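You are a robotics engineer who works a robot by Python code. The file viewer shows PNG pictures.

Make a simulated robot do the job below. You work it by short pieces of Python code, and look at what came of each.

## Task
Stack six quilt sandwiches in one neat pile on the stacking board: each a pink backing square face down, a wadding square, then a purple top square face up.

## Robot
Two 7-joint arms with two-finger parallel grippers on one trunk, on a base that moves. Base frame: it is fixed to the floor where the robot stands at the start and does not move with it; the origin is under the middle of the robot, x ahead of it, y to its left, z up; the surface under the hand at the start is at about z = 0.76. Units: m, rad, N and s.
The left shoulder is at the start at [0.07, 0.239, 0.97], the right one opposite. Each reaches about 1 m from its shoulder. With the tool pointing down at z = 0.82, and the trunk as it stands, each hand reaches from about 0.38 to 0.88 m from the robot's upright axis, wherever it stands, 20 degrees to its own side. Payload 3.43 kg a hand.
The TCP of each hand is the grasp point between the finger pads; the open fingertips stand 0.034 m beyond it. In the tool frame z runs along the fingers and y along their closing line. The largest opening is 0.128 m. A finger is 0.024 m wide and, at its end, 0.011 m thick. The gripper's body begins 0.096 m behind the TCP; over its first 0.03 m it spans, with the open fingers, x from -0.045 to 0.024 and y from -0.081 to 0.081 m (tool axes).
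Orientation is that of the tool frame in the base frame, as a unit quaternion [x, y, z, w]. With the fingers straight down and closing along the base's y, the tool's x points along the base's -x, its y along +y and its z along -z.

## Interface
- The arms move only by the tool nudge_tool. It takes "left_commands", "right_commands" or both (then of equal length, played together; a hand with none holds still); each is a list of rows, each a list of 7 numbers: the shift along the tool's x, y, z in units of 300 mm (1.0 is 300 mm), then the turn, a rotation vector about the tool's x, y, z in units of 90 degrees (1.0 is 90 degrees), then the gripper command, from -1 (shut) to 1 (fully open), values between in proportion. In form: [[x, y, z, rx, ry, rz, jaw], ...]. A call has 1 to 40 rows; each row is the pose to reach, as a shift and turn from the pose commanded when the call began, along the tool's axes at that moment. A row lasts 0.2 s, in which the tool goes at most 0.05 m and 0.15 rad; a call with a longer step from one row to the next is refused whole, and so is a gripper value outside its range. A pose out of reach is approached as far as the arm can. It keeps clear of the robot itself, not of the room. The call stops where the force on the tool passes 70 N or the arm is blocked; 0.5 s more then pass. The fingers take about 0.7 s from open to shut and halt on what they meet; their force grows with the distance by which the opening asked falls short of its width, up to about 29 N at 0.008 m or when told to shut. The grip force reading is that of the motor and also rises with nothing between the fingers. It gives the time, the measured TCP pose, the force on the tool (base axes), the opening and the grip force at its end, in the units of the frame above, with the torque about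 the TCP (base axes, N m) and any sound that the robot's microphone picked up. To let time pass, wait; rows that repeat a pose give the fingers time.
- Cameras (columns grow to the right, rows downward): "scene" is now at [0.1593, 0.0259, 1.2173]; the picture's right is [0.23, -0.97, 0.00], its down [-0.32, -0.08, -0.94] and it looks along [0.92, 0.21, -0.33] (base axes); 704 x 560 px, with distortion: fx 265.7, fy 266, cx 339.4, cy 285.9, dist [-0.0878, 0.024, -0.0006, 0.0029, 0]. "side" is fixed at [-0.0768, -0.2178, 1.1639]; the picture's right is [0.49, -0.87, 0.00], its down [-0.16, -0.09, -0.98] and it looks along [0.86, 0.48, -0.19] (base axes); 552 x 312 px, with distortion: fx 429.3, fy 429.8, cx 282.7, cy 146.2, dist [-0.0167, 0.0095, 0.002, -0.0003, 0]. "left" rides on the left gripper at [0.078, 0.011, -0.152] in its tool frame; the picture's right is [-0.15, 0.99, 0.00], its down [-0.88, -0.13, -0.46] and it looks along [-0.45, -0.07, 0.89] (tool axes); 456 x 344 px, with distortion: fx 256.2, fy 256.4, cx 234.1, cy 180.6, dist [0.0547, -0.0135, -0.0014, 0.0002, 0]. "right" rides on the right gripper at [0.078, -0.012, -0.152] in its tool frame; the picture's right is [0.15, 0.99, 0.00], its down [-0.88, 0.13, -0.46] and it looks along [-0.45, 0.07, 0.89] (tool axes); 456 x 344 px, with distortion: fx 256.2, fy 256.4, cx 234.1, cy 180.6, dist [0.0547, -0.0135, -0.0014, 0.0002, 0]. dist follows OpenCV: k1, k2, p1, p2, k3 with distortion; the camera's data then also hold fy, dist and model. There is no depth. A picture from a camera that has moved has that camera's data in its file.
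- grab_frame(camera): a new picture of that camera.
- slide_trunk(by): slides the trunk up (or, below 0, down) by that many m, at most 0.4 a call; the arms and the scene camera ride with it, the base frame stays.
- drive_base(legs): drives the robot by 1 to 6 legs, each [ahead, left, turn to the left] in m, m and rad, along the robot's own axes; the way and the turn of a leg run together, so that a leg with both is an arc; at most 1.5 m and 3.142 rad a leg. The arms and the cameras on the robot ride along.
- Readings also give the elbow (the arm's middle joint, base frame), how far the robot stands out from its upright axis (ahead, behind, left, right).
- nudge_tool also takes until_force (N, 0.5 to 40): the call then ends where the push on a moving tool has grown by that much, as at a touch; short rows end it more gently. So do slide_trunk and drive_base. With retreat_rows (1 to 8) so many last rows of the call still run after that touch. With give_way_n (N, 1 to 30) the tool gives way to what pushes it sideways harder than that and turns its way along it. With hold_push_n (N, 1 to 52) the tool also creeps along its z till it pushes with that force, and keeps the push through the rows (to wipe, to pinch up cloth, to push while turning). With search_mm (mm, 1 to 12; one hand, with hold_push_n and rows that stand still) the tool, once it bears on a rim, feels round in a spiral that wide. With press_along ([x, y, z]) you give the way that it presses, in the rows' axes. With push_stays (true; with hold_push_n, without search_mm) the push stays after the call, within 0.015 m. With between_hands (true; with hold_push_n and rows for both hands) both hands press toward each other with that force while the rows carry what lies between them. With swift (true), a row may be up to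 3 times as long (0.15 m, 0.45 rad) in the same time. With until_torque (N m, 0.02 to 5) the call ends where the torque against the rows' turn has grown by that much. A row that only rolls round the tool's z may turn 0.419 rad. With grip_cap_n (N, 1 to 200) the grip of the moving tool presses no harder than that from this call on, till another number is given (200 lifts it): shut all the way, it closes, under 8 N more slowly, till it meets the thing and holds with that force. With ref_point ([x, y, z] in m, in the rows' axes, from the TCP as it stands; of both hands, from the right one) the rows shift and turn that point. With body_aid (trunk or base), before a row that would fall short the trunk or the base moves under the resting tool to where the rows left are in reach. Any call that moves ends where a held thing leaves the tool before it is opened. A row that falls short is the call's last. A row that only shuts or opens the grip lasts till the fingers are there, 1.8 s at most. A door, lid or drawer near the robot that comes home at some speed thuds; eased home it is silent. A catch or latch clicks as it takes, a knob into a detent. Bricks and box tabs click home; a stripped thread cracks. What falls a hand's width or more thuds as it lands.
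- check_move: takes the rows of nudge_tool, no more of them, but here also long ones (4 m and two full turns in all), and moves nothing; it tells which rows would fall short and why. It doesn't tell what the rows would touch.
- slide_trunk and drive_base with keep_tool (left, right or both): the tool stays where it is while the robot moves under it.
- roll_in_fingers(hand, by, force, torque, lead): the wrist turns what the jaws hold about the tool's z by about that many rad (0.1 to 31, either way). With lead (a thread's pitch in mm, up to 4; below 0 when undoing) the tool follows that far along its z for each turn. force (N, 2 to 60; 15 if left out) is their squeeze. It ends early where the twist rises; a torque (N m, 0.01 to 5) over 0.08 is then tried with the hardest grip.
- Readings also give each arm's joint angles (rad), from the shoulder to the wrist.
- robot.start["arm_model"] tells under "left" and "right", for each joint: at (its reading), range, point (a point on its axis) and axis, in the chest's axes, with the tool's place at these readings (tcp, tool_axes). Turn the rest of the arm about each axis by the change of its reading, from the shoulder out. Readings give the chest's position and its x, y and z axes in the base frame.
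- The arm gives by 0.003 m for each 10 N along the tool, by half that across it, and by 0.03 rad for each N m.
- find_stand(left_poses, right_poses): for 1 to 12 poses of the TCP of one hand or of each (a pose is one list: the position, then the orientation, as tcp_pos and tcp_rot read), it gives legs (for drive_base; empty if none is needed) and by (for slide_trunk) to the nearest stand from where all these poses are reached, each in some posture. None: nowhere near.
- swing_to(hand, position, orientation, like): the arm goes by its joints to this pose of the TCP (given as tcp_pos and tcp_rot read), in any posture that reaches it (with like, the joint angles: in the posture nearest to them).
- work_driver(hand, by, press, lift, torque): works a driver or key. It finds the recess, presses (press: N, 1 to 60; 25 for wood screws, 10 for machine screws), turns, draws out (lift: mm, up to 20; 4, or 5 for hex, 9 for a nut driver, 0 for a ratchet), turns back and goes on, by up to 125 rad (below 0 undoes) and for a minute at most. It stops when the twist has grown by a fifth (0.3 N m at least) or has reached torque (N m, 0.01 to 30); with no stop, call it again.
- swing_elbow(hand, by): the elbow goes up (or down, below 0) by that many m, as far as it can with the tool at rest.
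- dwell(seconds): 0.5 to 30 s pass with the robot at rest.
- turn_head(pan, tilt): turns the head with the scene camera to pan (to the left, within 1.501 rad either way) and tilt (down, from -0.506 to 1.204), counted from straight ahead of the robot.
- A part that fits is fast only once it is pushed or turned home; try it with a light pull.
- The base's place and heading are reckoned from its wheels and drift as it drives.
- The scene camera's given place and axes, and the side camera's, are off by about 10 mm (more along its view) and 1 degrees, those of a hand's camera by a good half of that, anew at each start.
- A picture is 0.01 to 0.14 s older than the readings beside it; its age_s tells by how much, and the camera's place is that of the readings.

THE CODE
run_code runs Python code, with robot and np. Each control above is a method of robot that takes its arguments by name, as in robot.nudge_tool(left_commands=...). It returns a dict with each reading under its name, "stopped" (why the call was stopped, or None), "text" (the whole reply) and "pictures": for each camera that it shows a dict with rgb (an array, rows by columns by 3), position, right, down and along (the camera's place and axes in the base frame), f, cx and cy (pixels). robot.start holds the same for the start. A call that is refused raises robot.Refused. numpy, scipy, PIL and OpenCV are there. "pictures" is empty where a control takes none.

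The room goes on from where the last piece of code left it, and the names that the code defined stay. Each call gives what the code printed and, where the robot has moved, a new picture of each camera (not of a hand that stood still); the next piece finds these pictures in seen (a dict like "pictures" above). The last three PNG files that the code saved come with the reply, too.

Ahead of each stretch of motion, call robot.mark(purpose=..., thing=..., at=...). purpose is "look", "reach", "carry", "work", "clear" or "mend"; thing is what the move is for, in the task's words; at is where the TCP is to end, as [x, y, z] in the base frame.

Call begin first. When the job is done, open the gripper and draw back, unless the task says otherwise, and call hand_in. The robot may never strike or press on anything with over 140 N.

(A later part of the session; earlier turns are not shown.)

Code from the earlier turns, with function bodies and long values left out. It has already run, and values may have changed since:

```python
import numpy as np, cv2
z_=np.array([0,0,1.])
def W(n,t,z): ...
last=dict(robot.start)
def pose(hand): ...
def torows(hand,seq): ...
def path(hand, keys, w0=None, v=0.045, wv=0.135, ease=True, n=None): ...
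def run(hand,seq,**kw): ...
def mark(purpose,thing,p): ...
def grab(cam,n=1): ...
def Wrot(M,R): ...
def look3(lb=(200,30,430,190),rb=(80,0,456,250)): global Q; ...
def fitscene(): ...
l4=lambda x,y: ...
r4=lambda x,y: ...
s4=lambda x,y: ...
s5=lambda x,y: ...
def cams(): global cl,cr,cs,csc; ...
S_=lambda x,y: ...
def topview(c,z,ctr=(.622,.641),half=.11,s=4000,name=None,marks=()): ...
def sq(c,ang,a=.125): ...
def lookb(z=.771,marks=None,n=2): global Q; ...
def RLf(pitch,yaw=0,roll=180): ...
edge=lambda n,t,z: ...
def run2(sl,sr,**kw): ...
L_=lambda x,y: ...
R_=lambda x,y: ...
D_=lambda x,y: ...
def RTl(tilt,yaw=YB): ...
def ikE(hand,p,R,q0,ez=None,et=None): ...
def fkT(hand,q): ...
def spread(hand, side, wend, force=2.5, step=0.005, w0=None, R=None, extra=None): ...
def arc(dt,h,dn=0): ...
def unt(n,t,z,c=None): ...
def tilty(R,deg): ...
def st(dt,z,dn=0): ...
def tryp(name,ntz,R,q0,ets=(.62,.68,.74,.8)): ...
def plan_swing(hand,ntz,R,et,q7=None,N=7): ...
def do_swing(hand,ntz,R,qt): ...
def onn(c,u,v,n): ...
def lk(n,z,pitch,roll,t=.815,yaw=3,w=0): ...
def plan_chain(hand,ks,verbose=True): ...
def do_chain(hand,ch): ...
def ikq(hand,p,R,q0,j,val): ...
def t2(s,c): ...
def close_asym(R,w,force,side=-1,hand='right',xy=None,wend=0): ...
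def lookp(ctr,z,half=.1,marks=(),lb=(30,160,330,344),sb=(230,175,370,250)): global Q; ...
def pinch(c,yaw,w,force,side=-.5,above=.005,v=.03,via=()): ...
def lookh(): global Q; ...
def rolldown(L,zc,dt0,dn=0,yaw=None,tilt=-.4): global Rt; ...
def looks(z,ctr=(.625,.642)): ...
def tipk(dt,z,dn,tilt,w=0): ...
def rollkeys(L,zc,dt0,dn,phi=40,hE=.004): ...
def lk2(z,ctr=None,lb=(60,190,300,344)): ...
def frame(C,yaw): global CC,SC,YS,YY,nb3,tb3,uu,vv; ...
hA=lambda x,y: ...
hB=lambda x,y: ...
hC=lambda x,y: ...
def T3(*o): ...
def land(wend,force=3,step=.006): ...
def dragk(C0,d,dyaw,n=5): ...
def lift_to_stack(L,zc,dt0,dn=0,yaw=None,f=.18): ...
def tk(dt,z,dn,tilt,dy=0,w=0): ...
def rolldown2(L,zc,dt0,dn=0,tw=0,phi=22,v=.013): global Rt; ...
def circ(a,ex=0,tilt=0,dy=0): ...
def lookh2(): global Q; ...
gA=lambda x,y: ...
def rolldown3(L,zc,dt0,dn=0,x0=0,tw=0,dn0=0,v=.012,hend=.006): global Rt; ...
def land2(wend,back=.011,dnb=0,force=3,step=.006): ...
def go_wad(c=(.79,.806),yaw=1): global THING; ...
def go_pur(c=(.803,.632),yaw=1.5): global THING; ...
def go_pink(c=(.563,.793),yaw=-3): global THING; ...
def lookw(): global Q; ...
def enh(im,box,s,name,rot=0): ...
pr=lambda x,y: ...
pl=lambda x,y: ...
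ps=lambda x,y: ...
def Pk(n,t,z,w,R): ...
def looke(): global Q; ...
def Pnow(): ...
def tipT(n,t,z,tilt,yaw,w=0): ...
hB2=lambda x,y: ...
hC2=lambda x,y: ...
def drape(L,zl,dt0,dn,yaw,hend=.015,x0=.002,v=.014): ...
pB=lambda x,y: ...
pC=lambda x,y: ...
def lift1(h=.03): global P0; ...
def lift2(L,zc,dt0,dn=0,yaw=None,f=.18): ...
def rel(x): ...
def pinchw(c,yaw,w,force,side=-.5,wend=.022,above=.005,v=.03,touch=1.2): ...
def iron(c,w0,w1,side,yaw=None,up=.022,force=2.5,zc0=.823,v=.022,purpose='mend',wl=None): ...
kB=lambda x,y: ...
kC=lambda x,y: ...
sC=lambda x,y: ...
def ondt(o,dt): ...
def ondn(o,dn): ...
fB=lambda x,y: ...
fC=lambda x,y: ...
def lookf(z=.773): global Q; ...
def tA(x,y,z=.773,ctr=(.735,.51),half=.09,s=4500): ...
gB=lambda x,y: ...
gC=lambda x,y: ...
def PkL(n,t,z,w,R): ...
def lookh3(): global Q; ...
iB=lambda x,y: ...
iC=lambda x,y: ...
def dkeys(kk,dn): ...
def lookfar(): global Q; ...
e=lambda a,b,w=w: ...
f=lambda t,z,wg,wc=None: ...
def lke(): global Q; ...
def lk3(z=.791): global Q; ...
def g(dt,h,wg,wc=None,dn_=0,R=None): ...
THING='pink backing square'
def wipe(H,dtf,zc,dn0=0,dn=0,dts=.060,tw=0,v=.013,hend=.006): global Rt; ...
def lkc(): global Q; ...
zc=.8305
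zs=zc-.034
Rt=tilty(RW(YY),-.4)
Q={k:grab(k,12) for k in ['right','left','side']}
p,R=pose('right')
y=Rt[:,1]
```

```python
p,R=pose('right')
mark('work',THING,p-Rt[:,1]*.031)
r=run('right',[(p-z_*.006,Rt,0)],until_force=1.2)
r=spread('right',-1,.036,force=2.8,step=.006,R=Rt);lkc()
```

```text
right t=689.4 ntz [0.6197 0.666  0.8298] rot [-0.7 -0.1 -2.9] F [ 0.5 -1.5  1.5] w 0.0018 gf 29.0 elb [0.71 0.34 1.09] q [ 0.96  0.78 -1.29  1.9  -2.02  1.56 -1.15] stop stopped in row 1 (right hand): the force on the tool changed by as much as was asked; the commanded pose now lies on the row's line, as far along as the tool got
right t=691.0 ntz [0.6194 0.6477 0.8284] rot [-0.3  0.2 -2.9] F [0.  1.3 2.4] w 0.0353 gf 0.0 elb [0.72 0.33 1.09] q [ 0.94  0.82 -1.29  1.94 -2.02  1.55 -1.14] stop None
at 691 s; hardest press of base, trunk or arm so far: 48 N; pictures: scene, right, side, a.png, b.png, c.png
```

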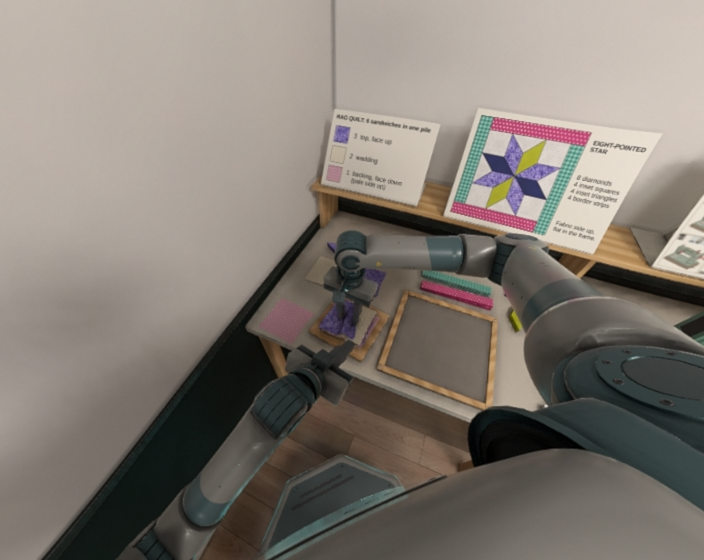

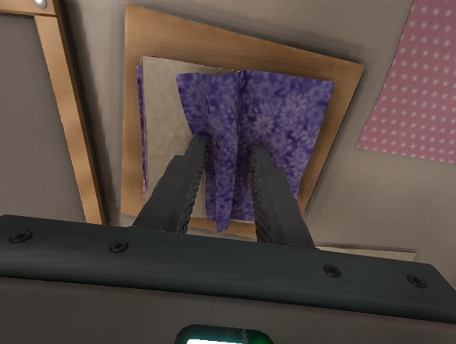

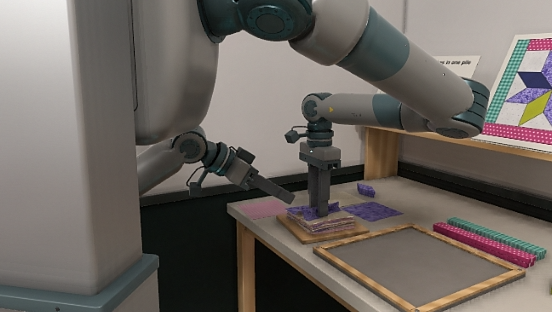

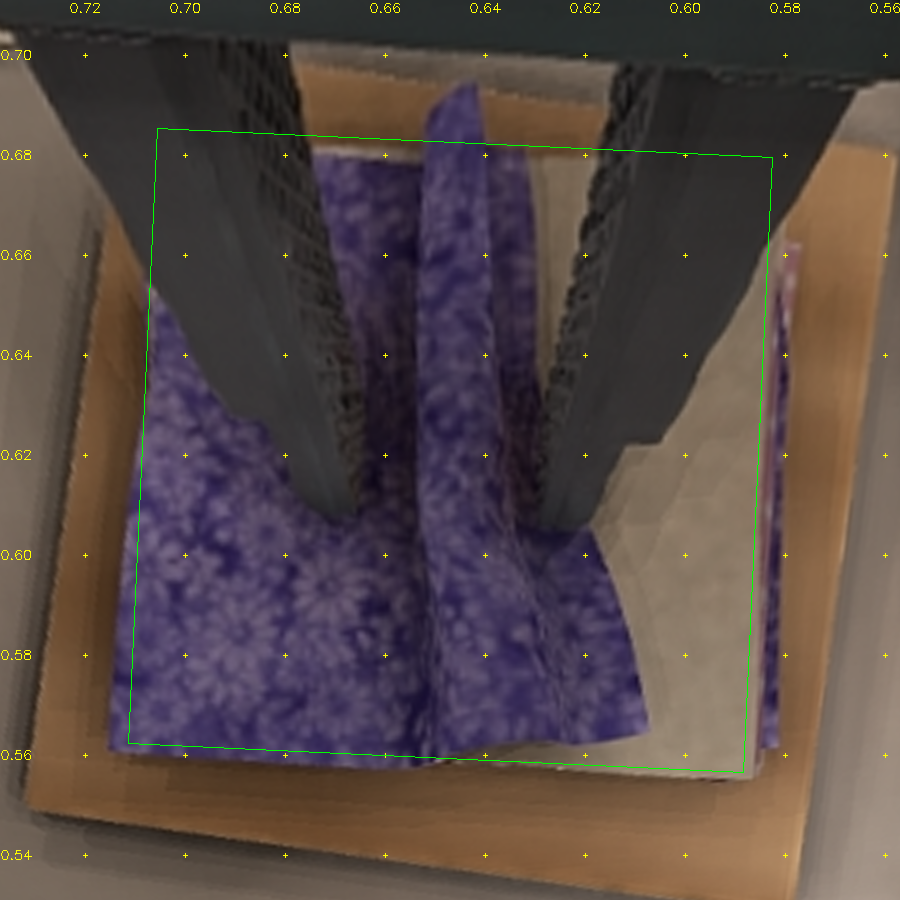

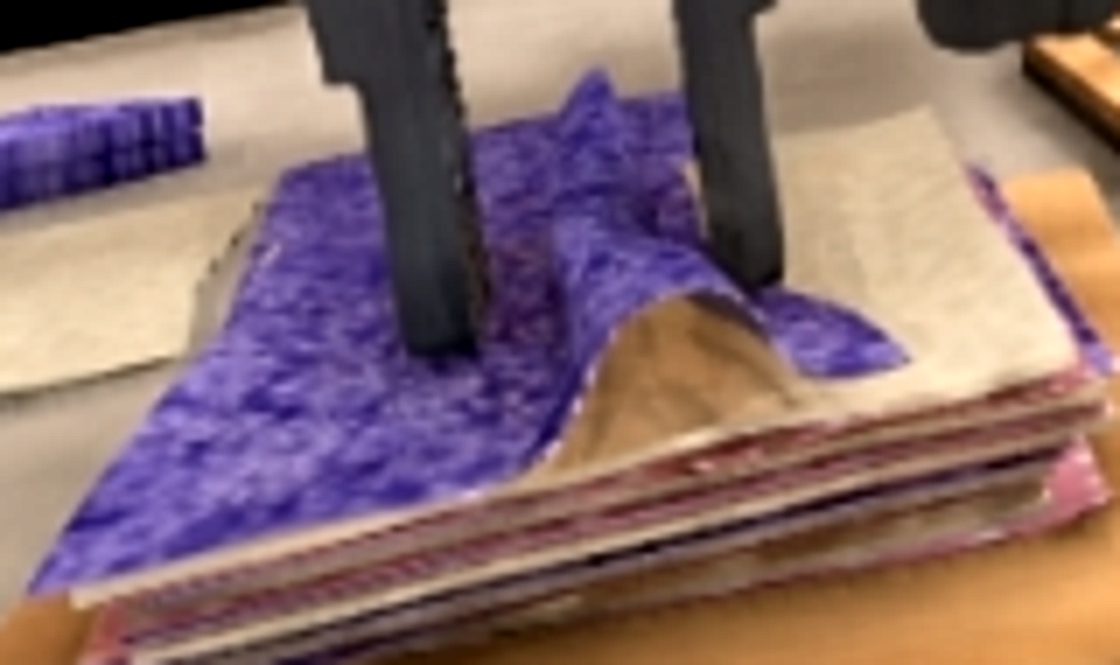

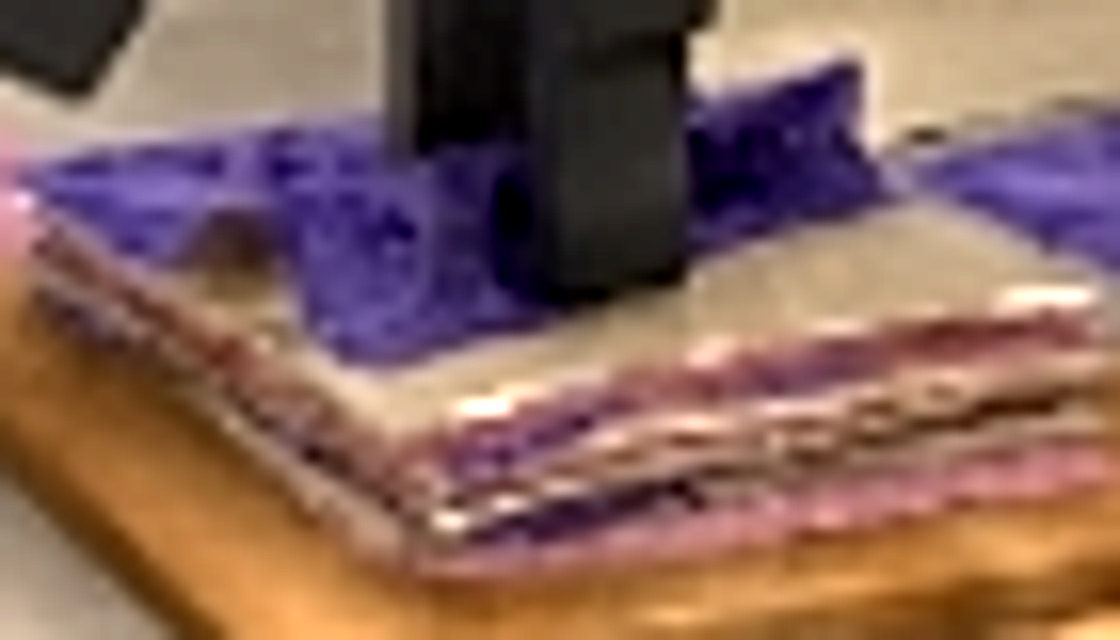

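```python
p,R=pose('right');y=Rt[:,1];w0=last['right_width']
ws=np.linspace(w0,.066,7)[1:];sh=list((ws-w0)/2*.85);sh=sh[1:]+sh[-1:]
r=run('right',[(p-y*sh[0]*.4,Rt,w0+.002)]+[(p-y*s,Rt,w) for s,w in zip(sh,ws)],hold_push_n=2.8);lkc()
```

```text
right t=692.7 ntz [0.6189 0.6346 0.8276] rot [-0.1  0.1 -2.4] F [-0.7  1.2  2.4] w 0.0664 gf 0.0 elb [0.72 0.31 1.09] q [ 0.93  0.85 -1.29  1.98 -2.03  1.54 -1.14] stop None
at 693 s; hardest press of base, trunk or arm so far: 48 N; pictures: scene, right, side, a.png, b.png, c.png
```

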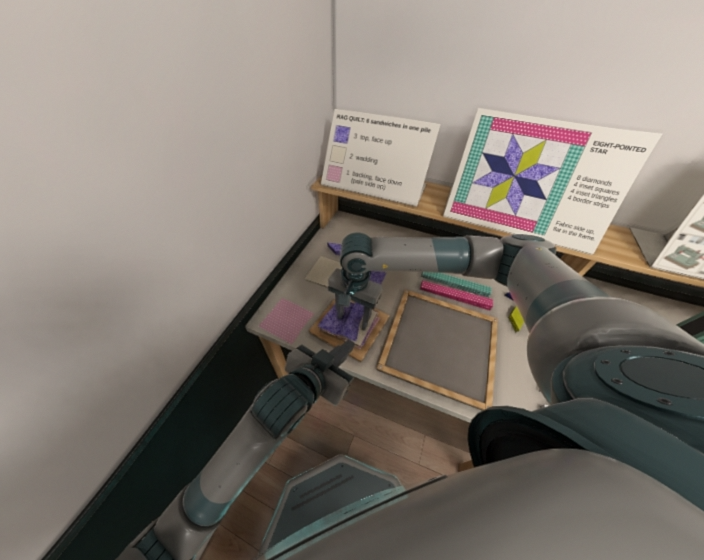

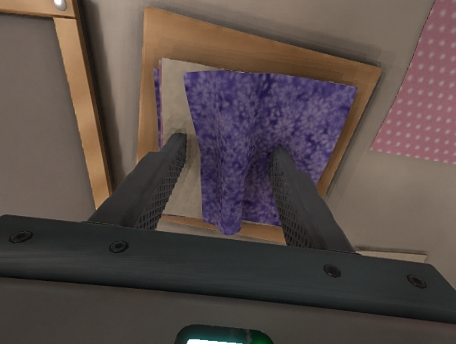

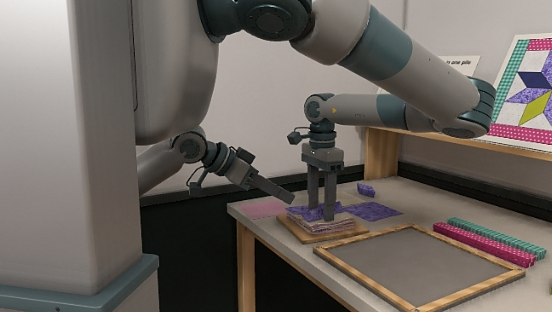

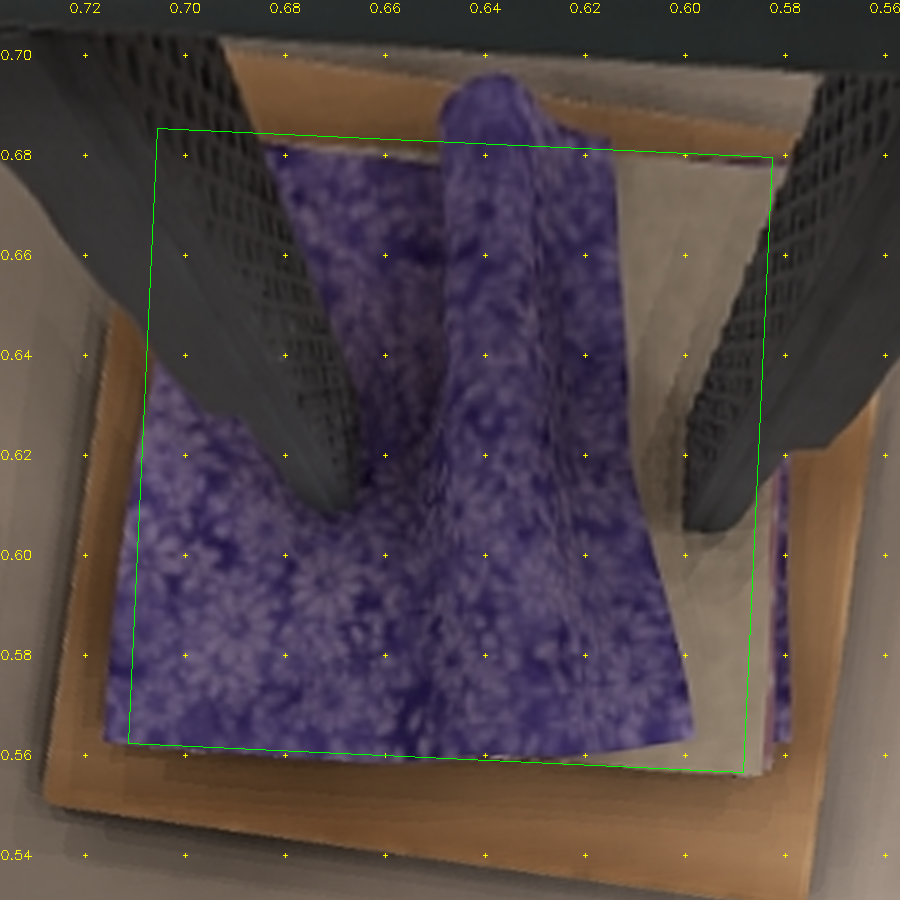

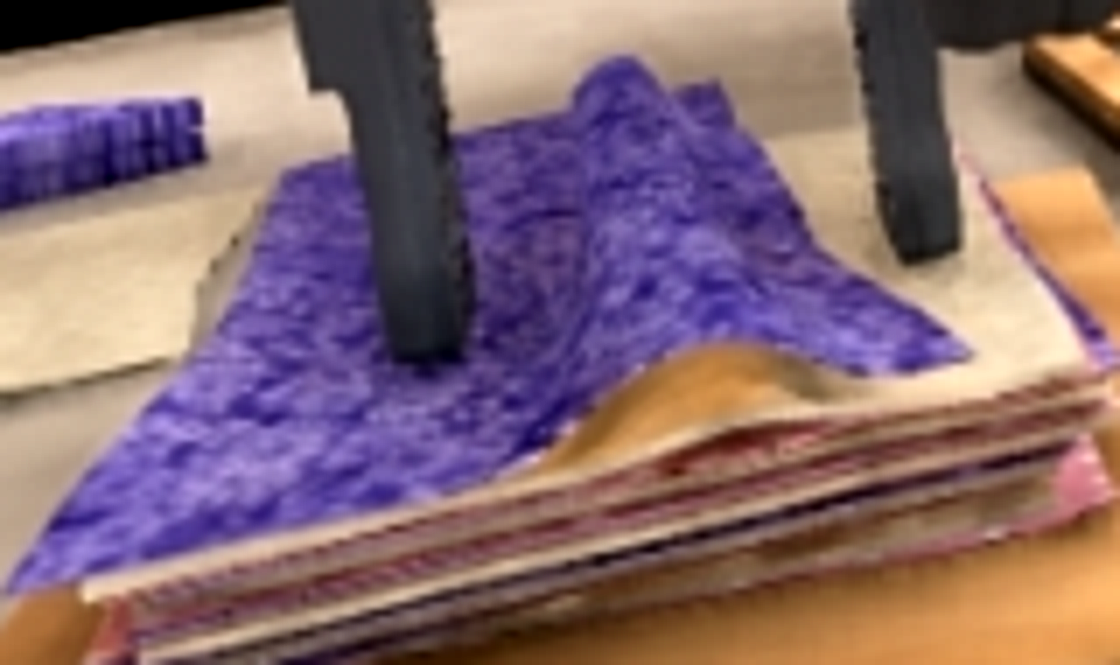

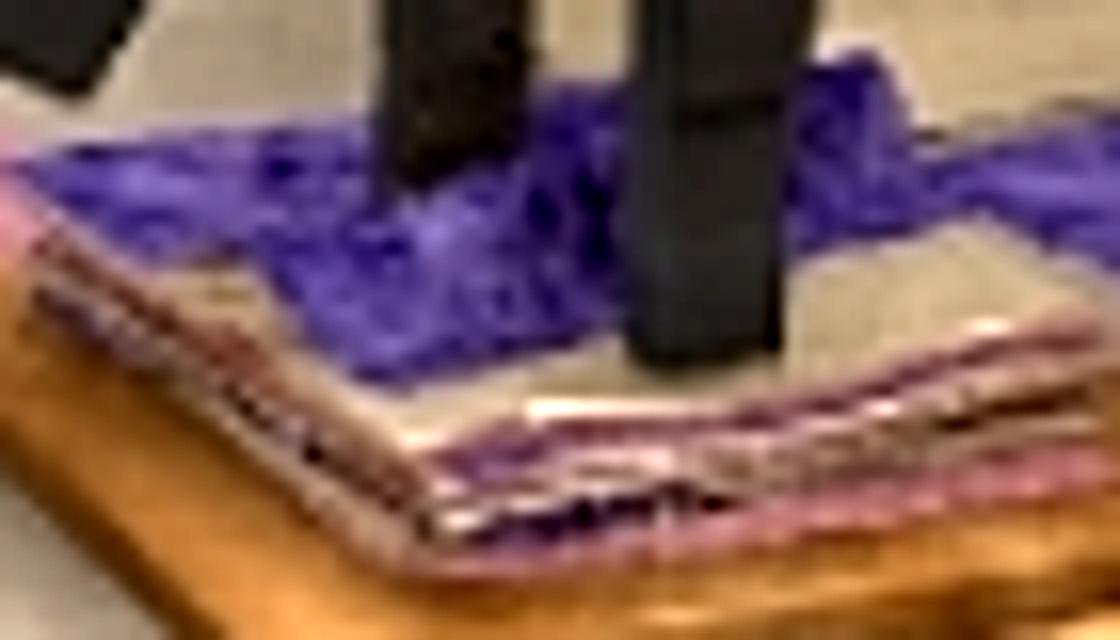

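```python
Rs=iron((.629,.648),.034,.066,-1,up=.024,zc0=.830,wl=.062)
r=spread('right',-1,.062,force=2.0,step=.005,R=Rs);lkc()
```

```text
right t=694.1 ntz [0.6285 0.6464 0.8361] rot [-0.3  0.  -2.4] F [0.2 0.7 0.3] w 0.0344 gf 0.0 elb [0.72 0.32 1.1 ] q [ 0.96  0.83 -1.28  1.94 -2.01  1.56 -1.17] stop None
right t=695.4 ntz [0.6297 0.6472 0.8284] rot [-0.  -0.4 -3. ] F [-1.   0.2  2.1] w 0.0338 gf 0.1 elb [0.71 0.33 1.09] q [ 0.95  0.83 -1.28  1.93 -2.03  1.54 -1.16] stop stopped in row 1 (right hand): the force on the tool changed by as much as was asked; the commanded pose now lies on the row's line, as far along as the tool got
contact 0.8284
right t=702.0 ntz [0.6283 0.6348 0.8289] rot [-0.1  0.2 -2.6] F [-1.4 -0.   1.8] w 0.0622 gf 0.1 elb [0.72 0.31 1.09] q [ 0.94  0.86 -1.28  1.96 -2.02  1.53 -1.17] stop None
at 702 s; hardest press of base, trunk or arm so far: 48 N; pictures: scene, right, side, a.png, b.png, c.png
```

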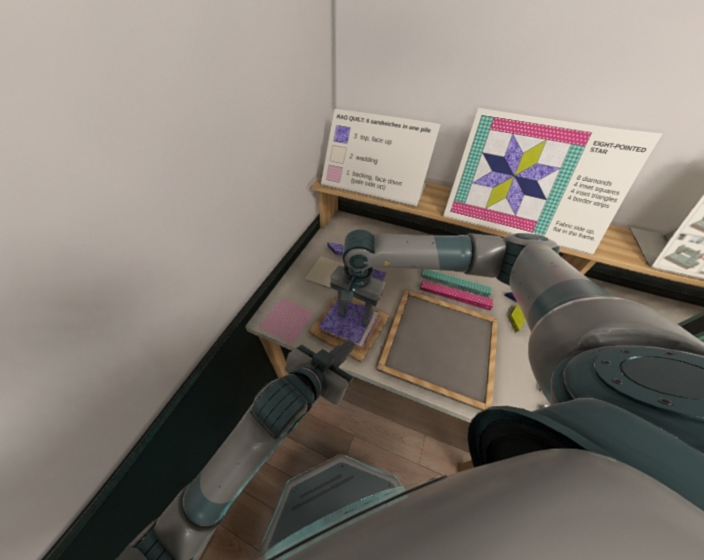

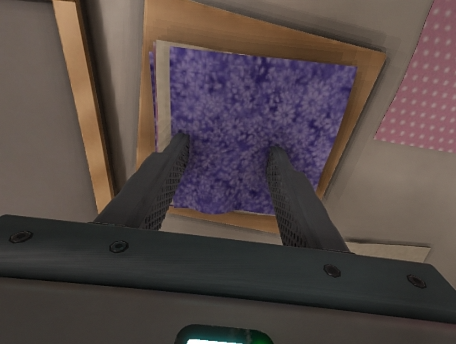

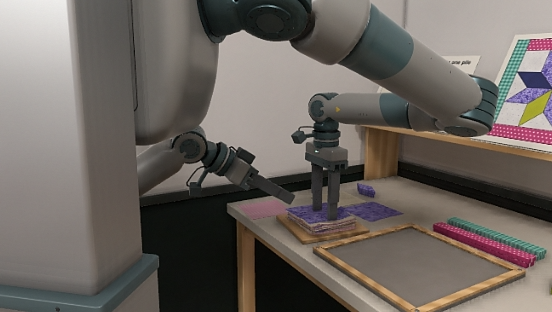

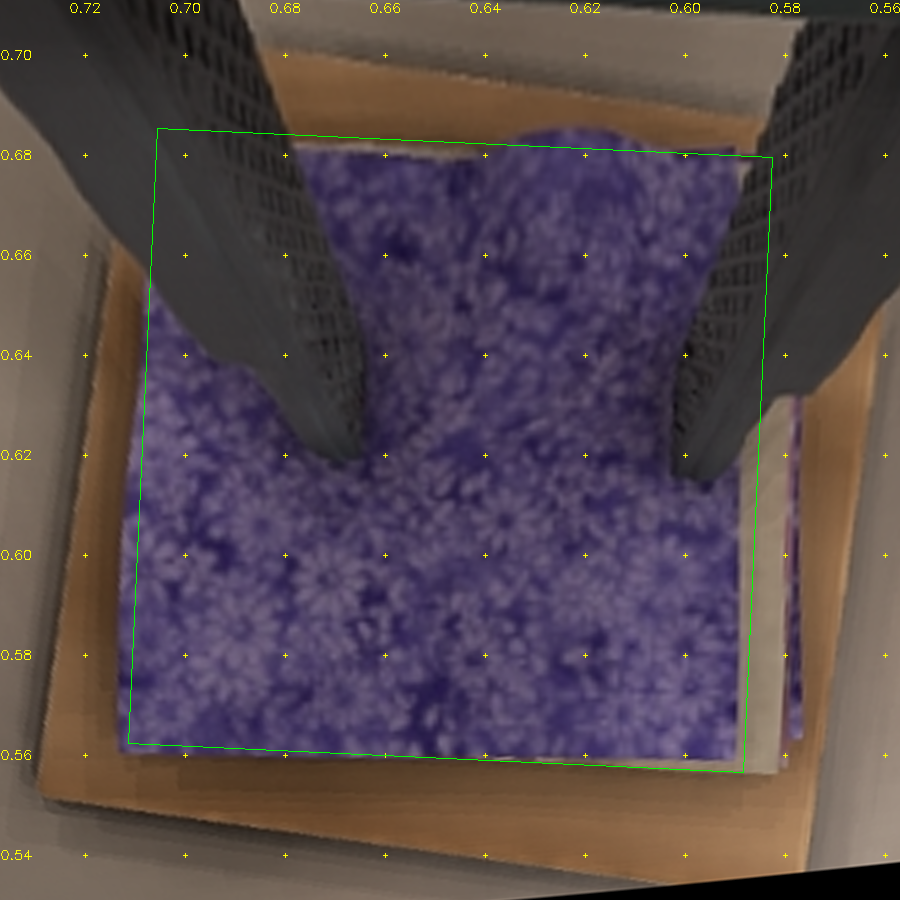

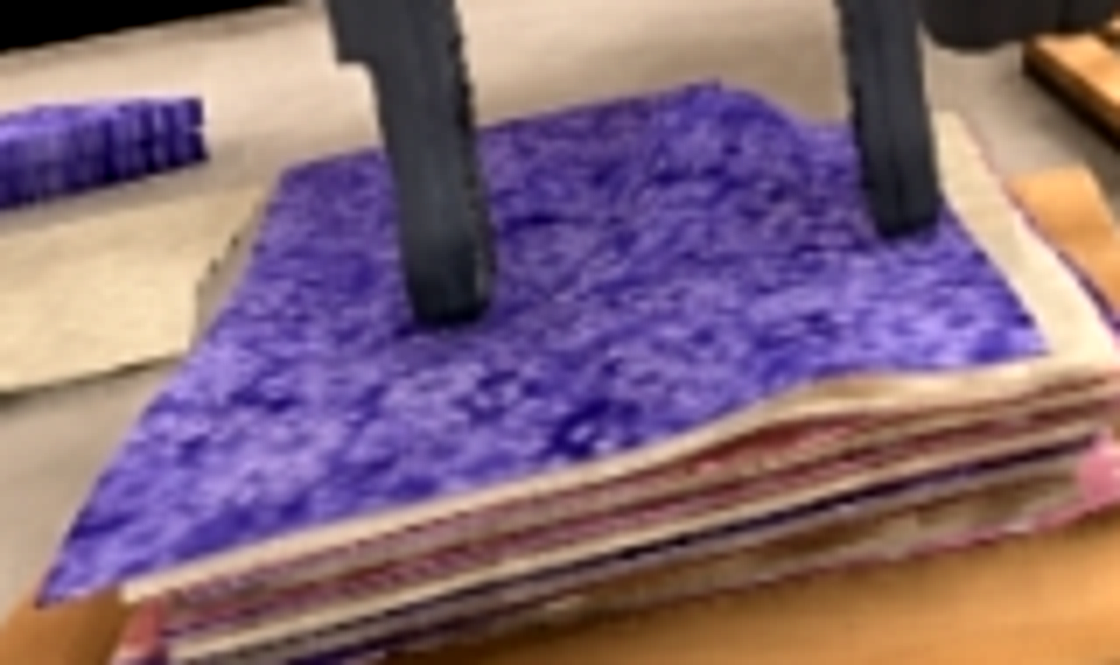

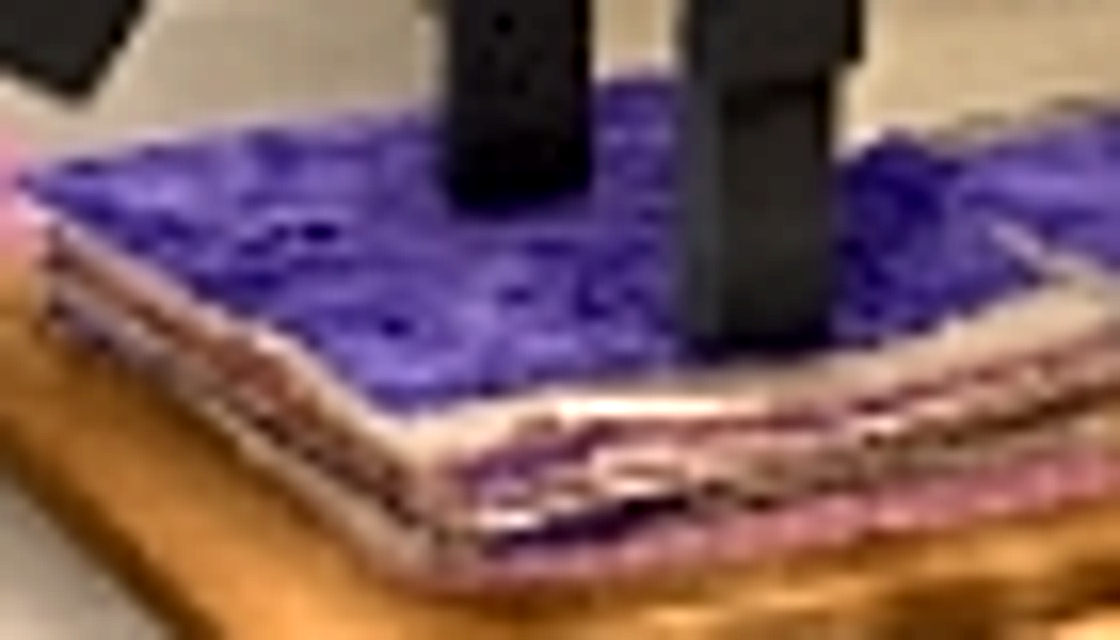

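```python
p,R=pose('right');y=Rs[:,1];w0=last['right_width']
mark('mend',THING,p-y*.014)
ws=np.linspace(w0,w0-.014,4)[1:];sh=list((w0-ws)/2);sh=sh[1:]+sh[-1:]
r=run('right',[(p-y*sh[0]*.4,Rs,w0-.001)]+[(p-y*s,Rs,w) for s,w in zip(sh,ws)],hold_push_n=2.4);lkc()
```

```text
right t=703.0 ntz [0.6298 0.6274 0.8286] rot [ 0.  -0.1 -2.9] F [0.3 1.2 1.8] w 0.0477 gf 0.2 elb [0.72 0.3  1.1 ] q [ 0.93  0.87 -1.28  1.98 -2.03  1.53 -1.16] stop None
at 704 s; hardest press of base, trunk or arm so far: 48 N; pictures: scene, right, side, a.png, b.png, c.png
```

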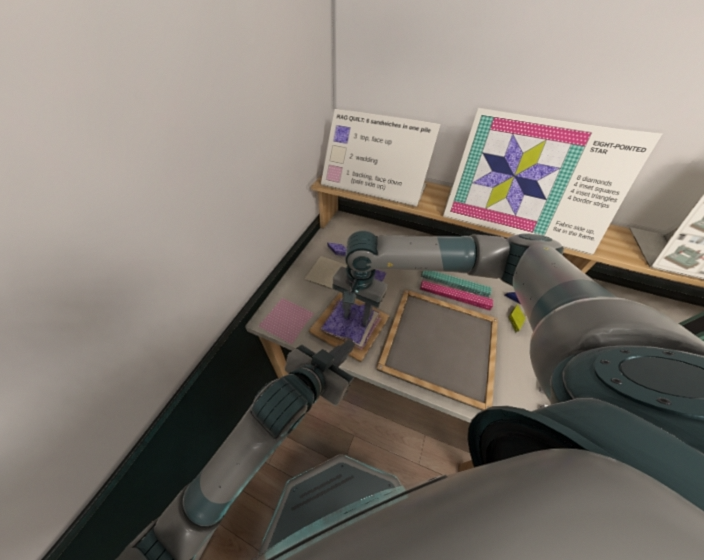

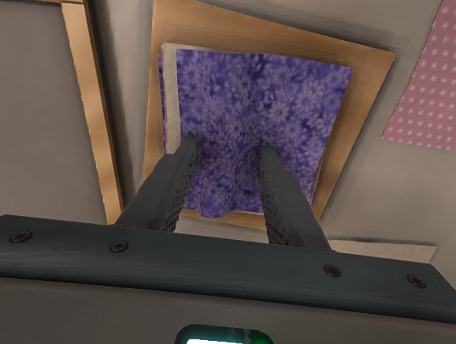

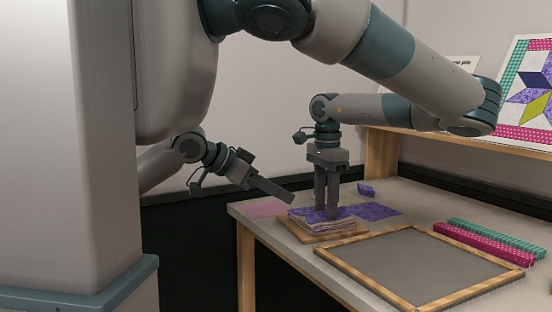

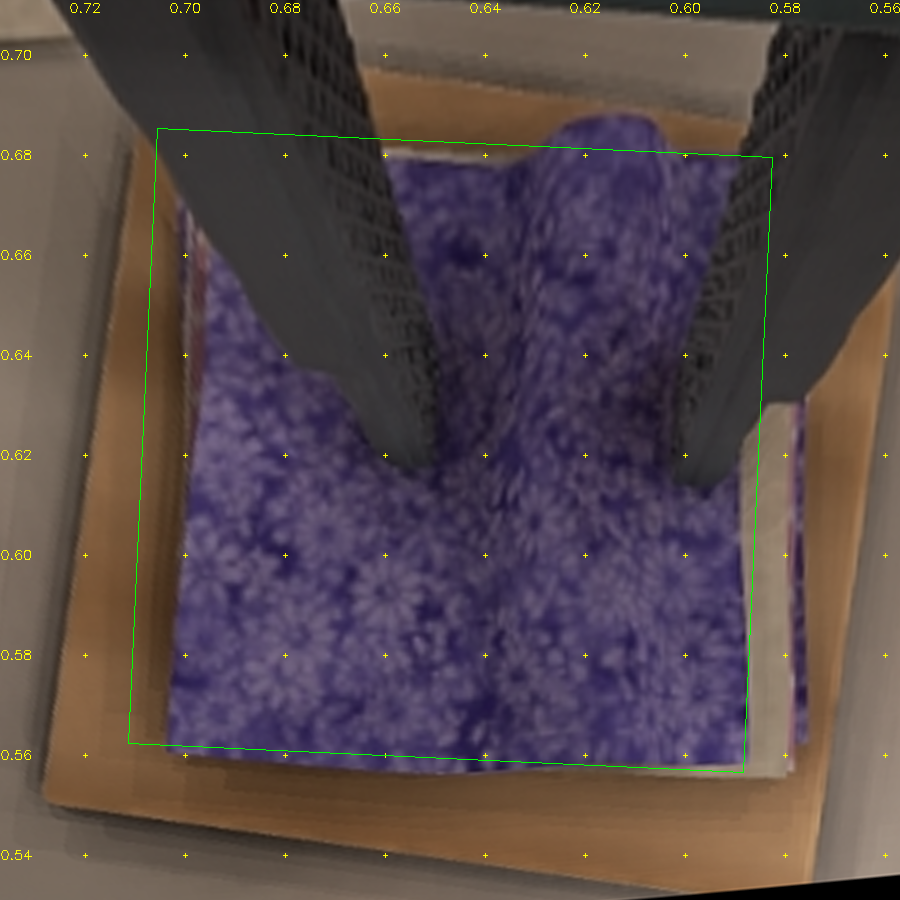

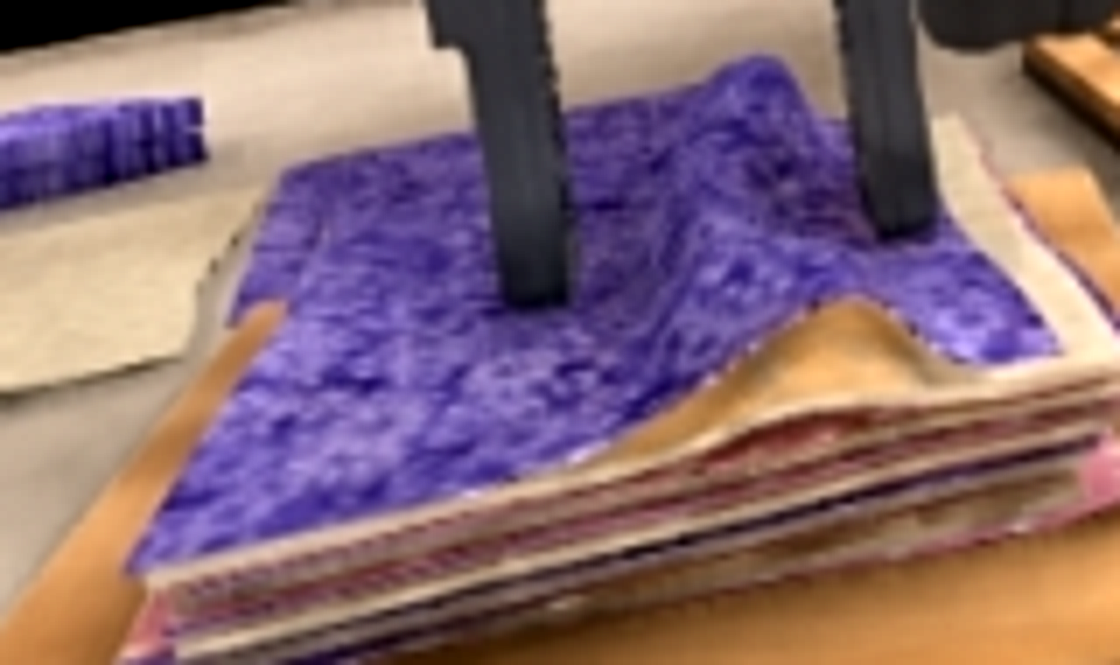

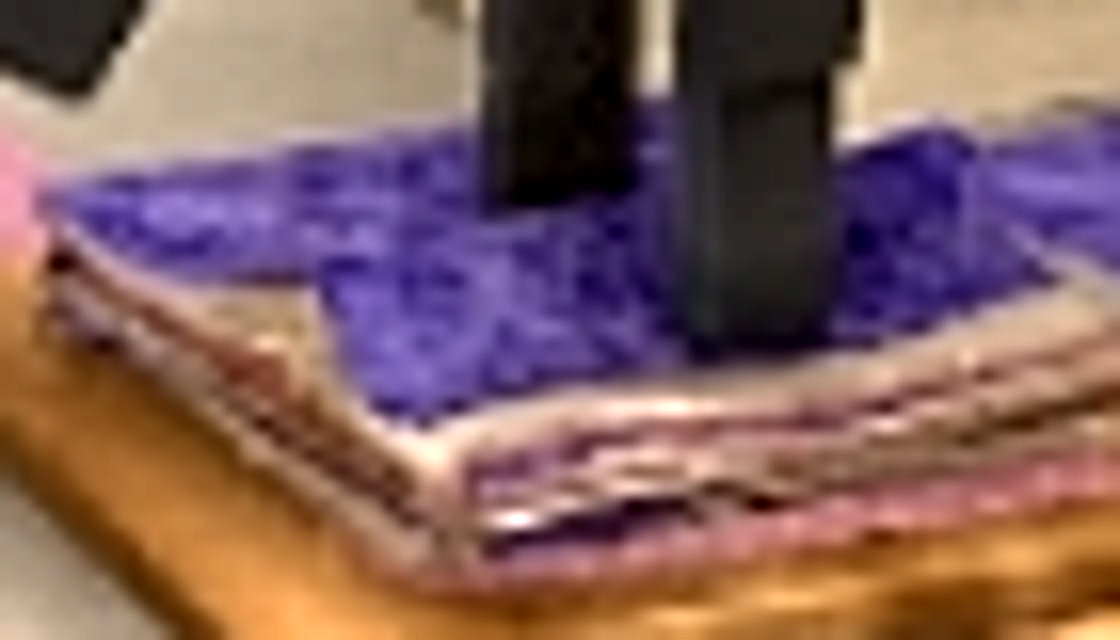

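```python
Rs2=tilty(Rs,-.7)
r=spread('right',-1,.067,force=2.5,step=.005,R=Rs2);lkc()
```

```text
right t=705.7 ntz [0.6274 0.6183 0.8283] rot [-0.6  0.2 -2.7] F [-0.3  0.6  1.5] w 0.0672 gf 0.0 elb [0.71 0.29 1.1 ] q [ 0.92  0.89 -1.28  1.99 -2.02  1.53 -1.16] stop None
at 706 s; hardest press of base, trunk or arm so far: 48 N; pictures: scene, right, side, a.png, b.png, c.png
```

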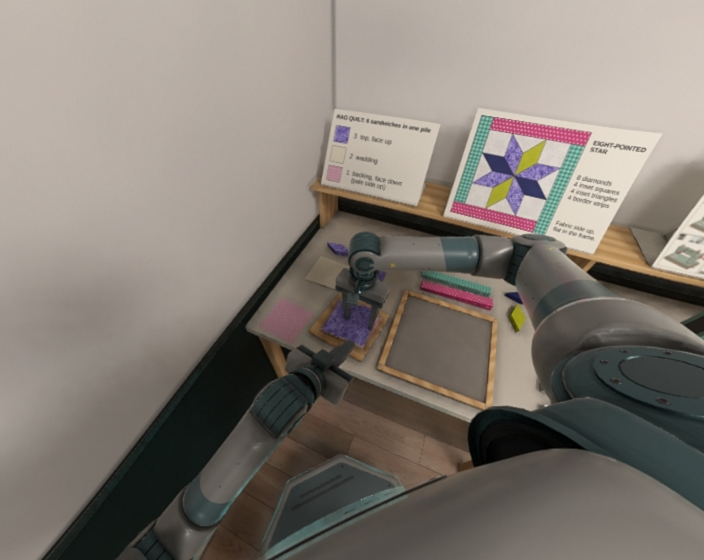

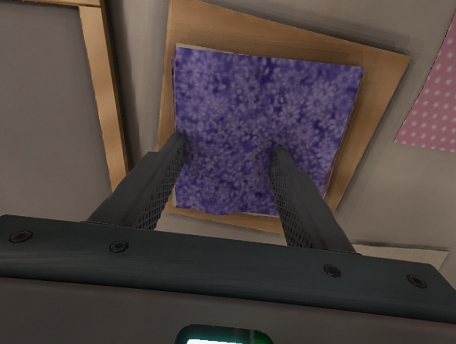

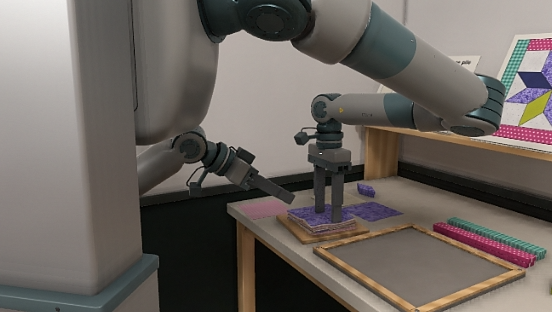

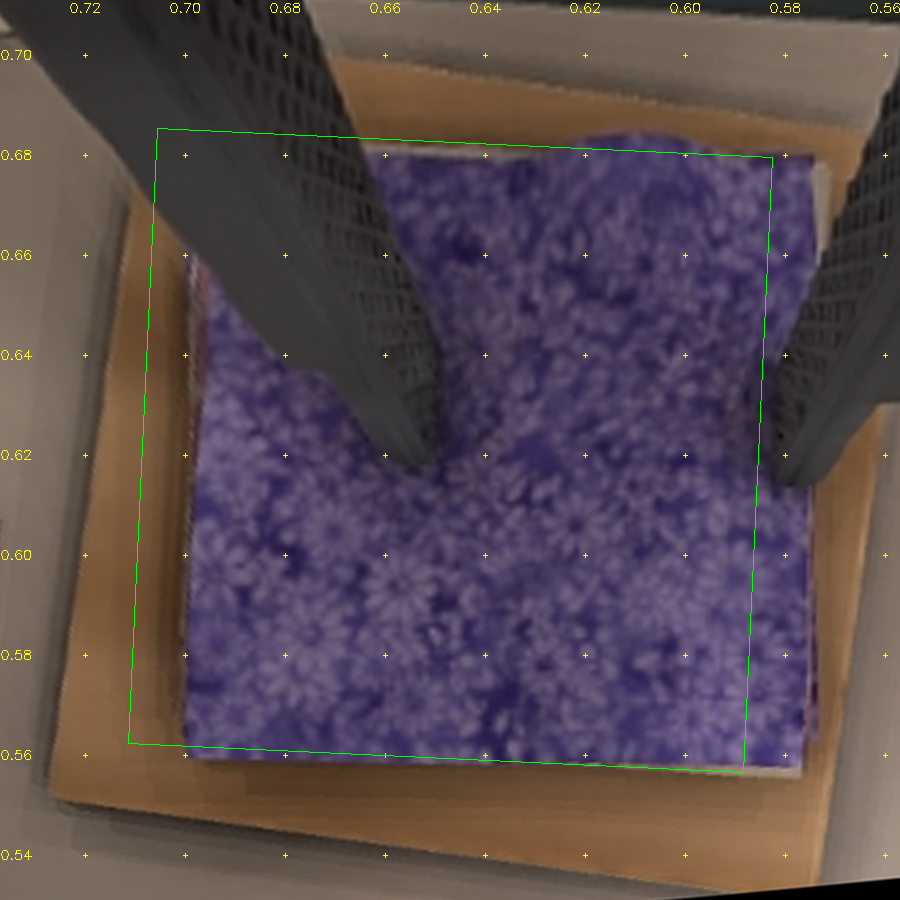

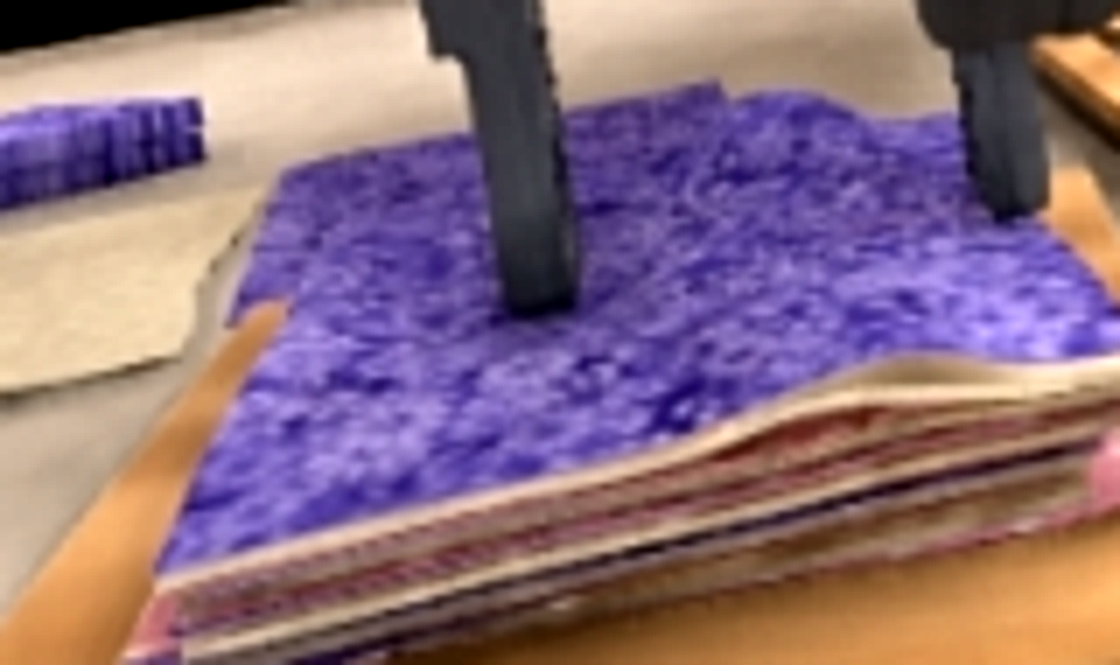

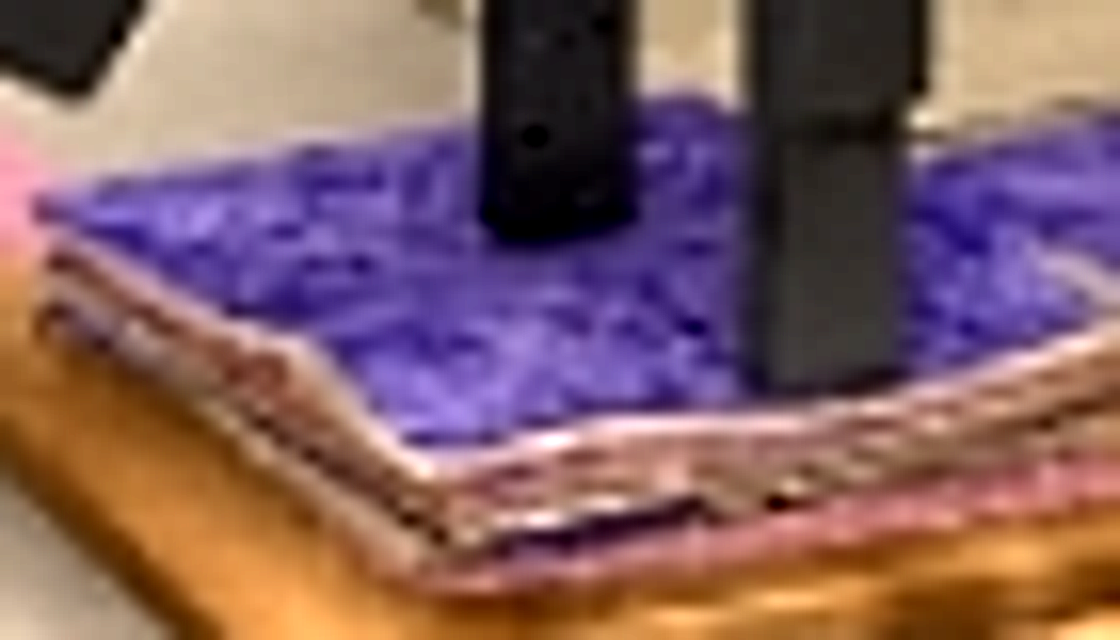

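```python
mark('work','pile of quilt sandwiches',pose('right')[0]+W(.003,.015,0))
r=run('right',dragk((.620,.6365),(.003,.015),0,n=6),hold_push_n=2.5);frame((.623,.6515),-2.5);lkc()
```

```text
right t=707.5 ntz [0.6319 0.6324 0.8284] rot [-0.8  0.3 -2.8] F [ 0.3 -0.6  1.9] w 0.067 gf 0.1 elb [0.72 0.31 1.09] q [ 0.94  0.86 -1.28  1.95 -2.01  1.54 -1.18] stop None
at 708 s; hardest press of base, trunk or arm so far: 48 N; pictures: scene, right, side, a.png, b.png, c.png
```

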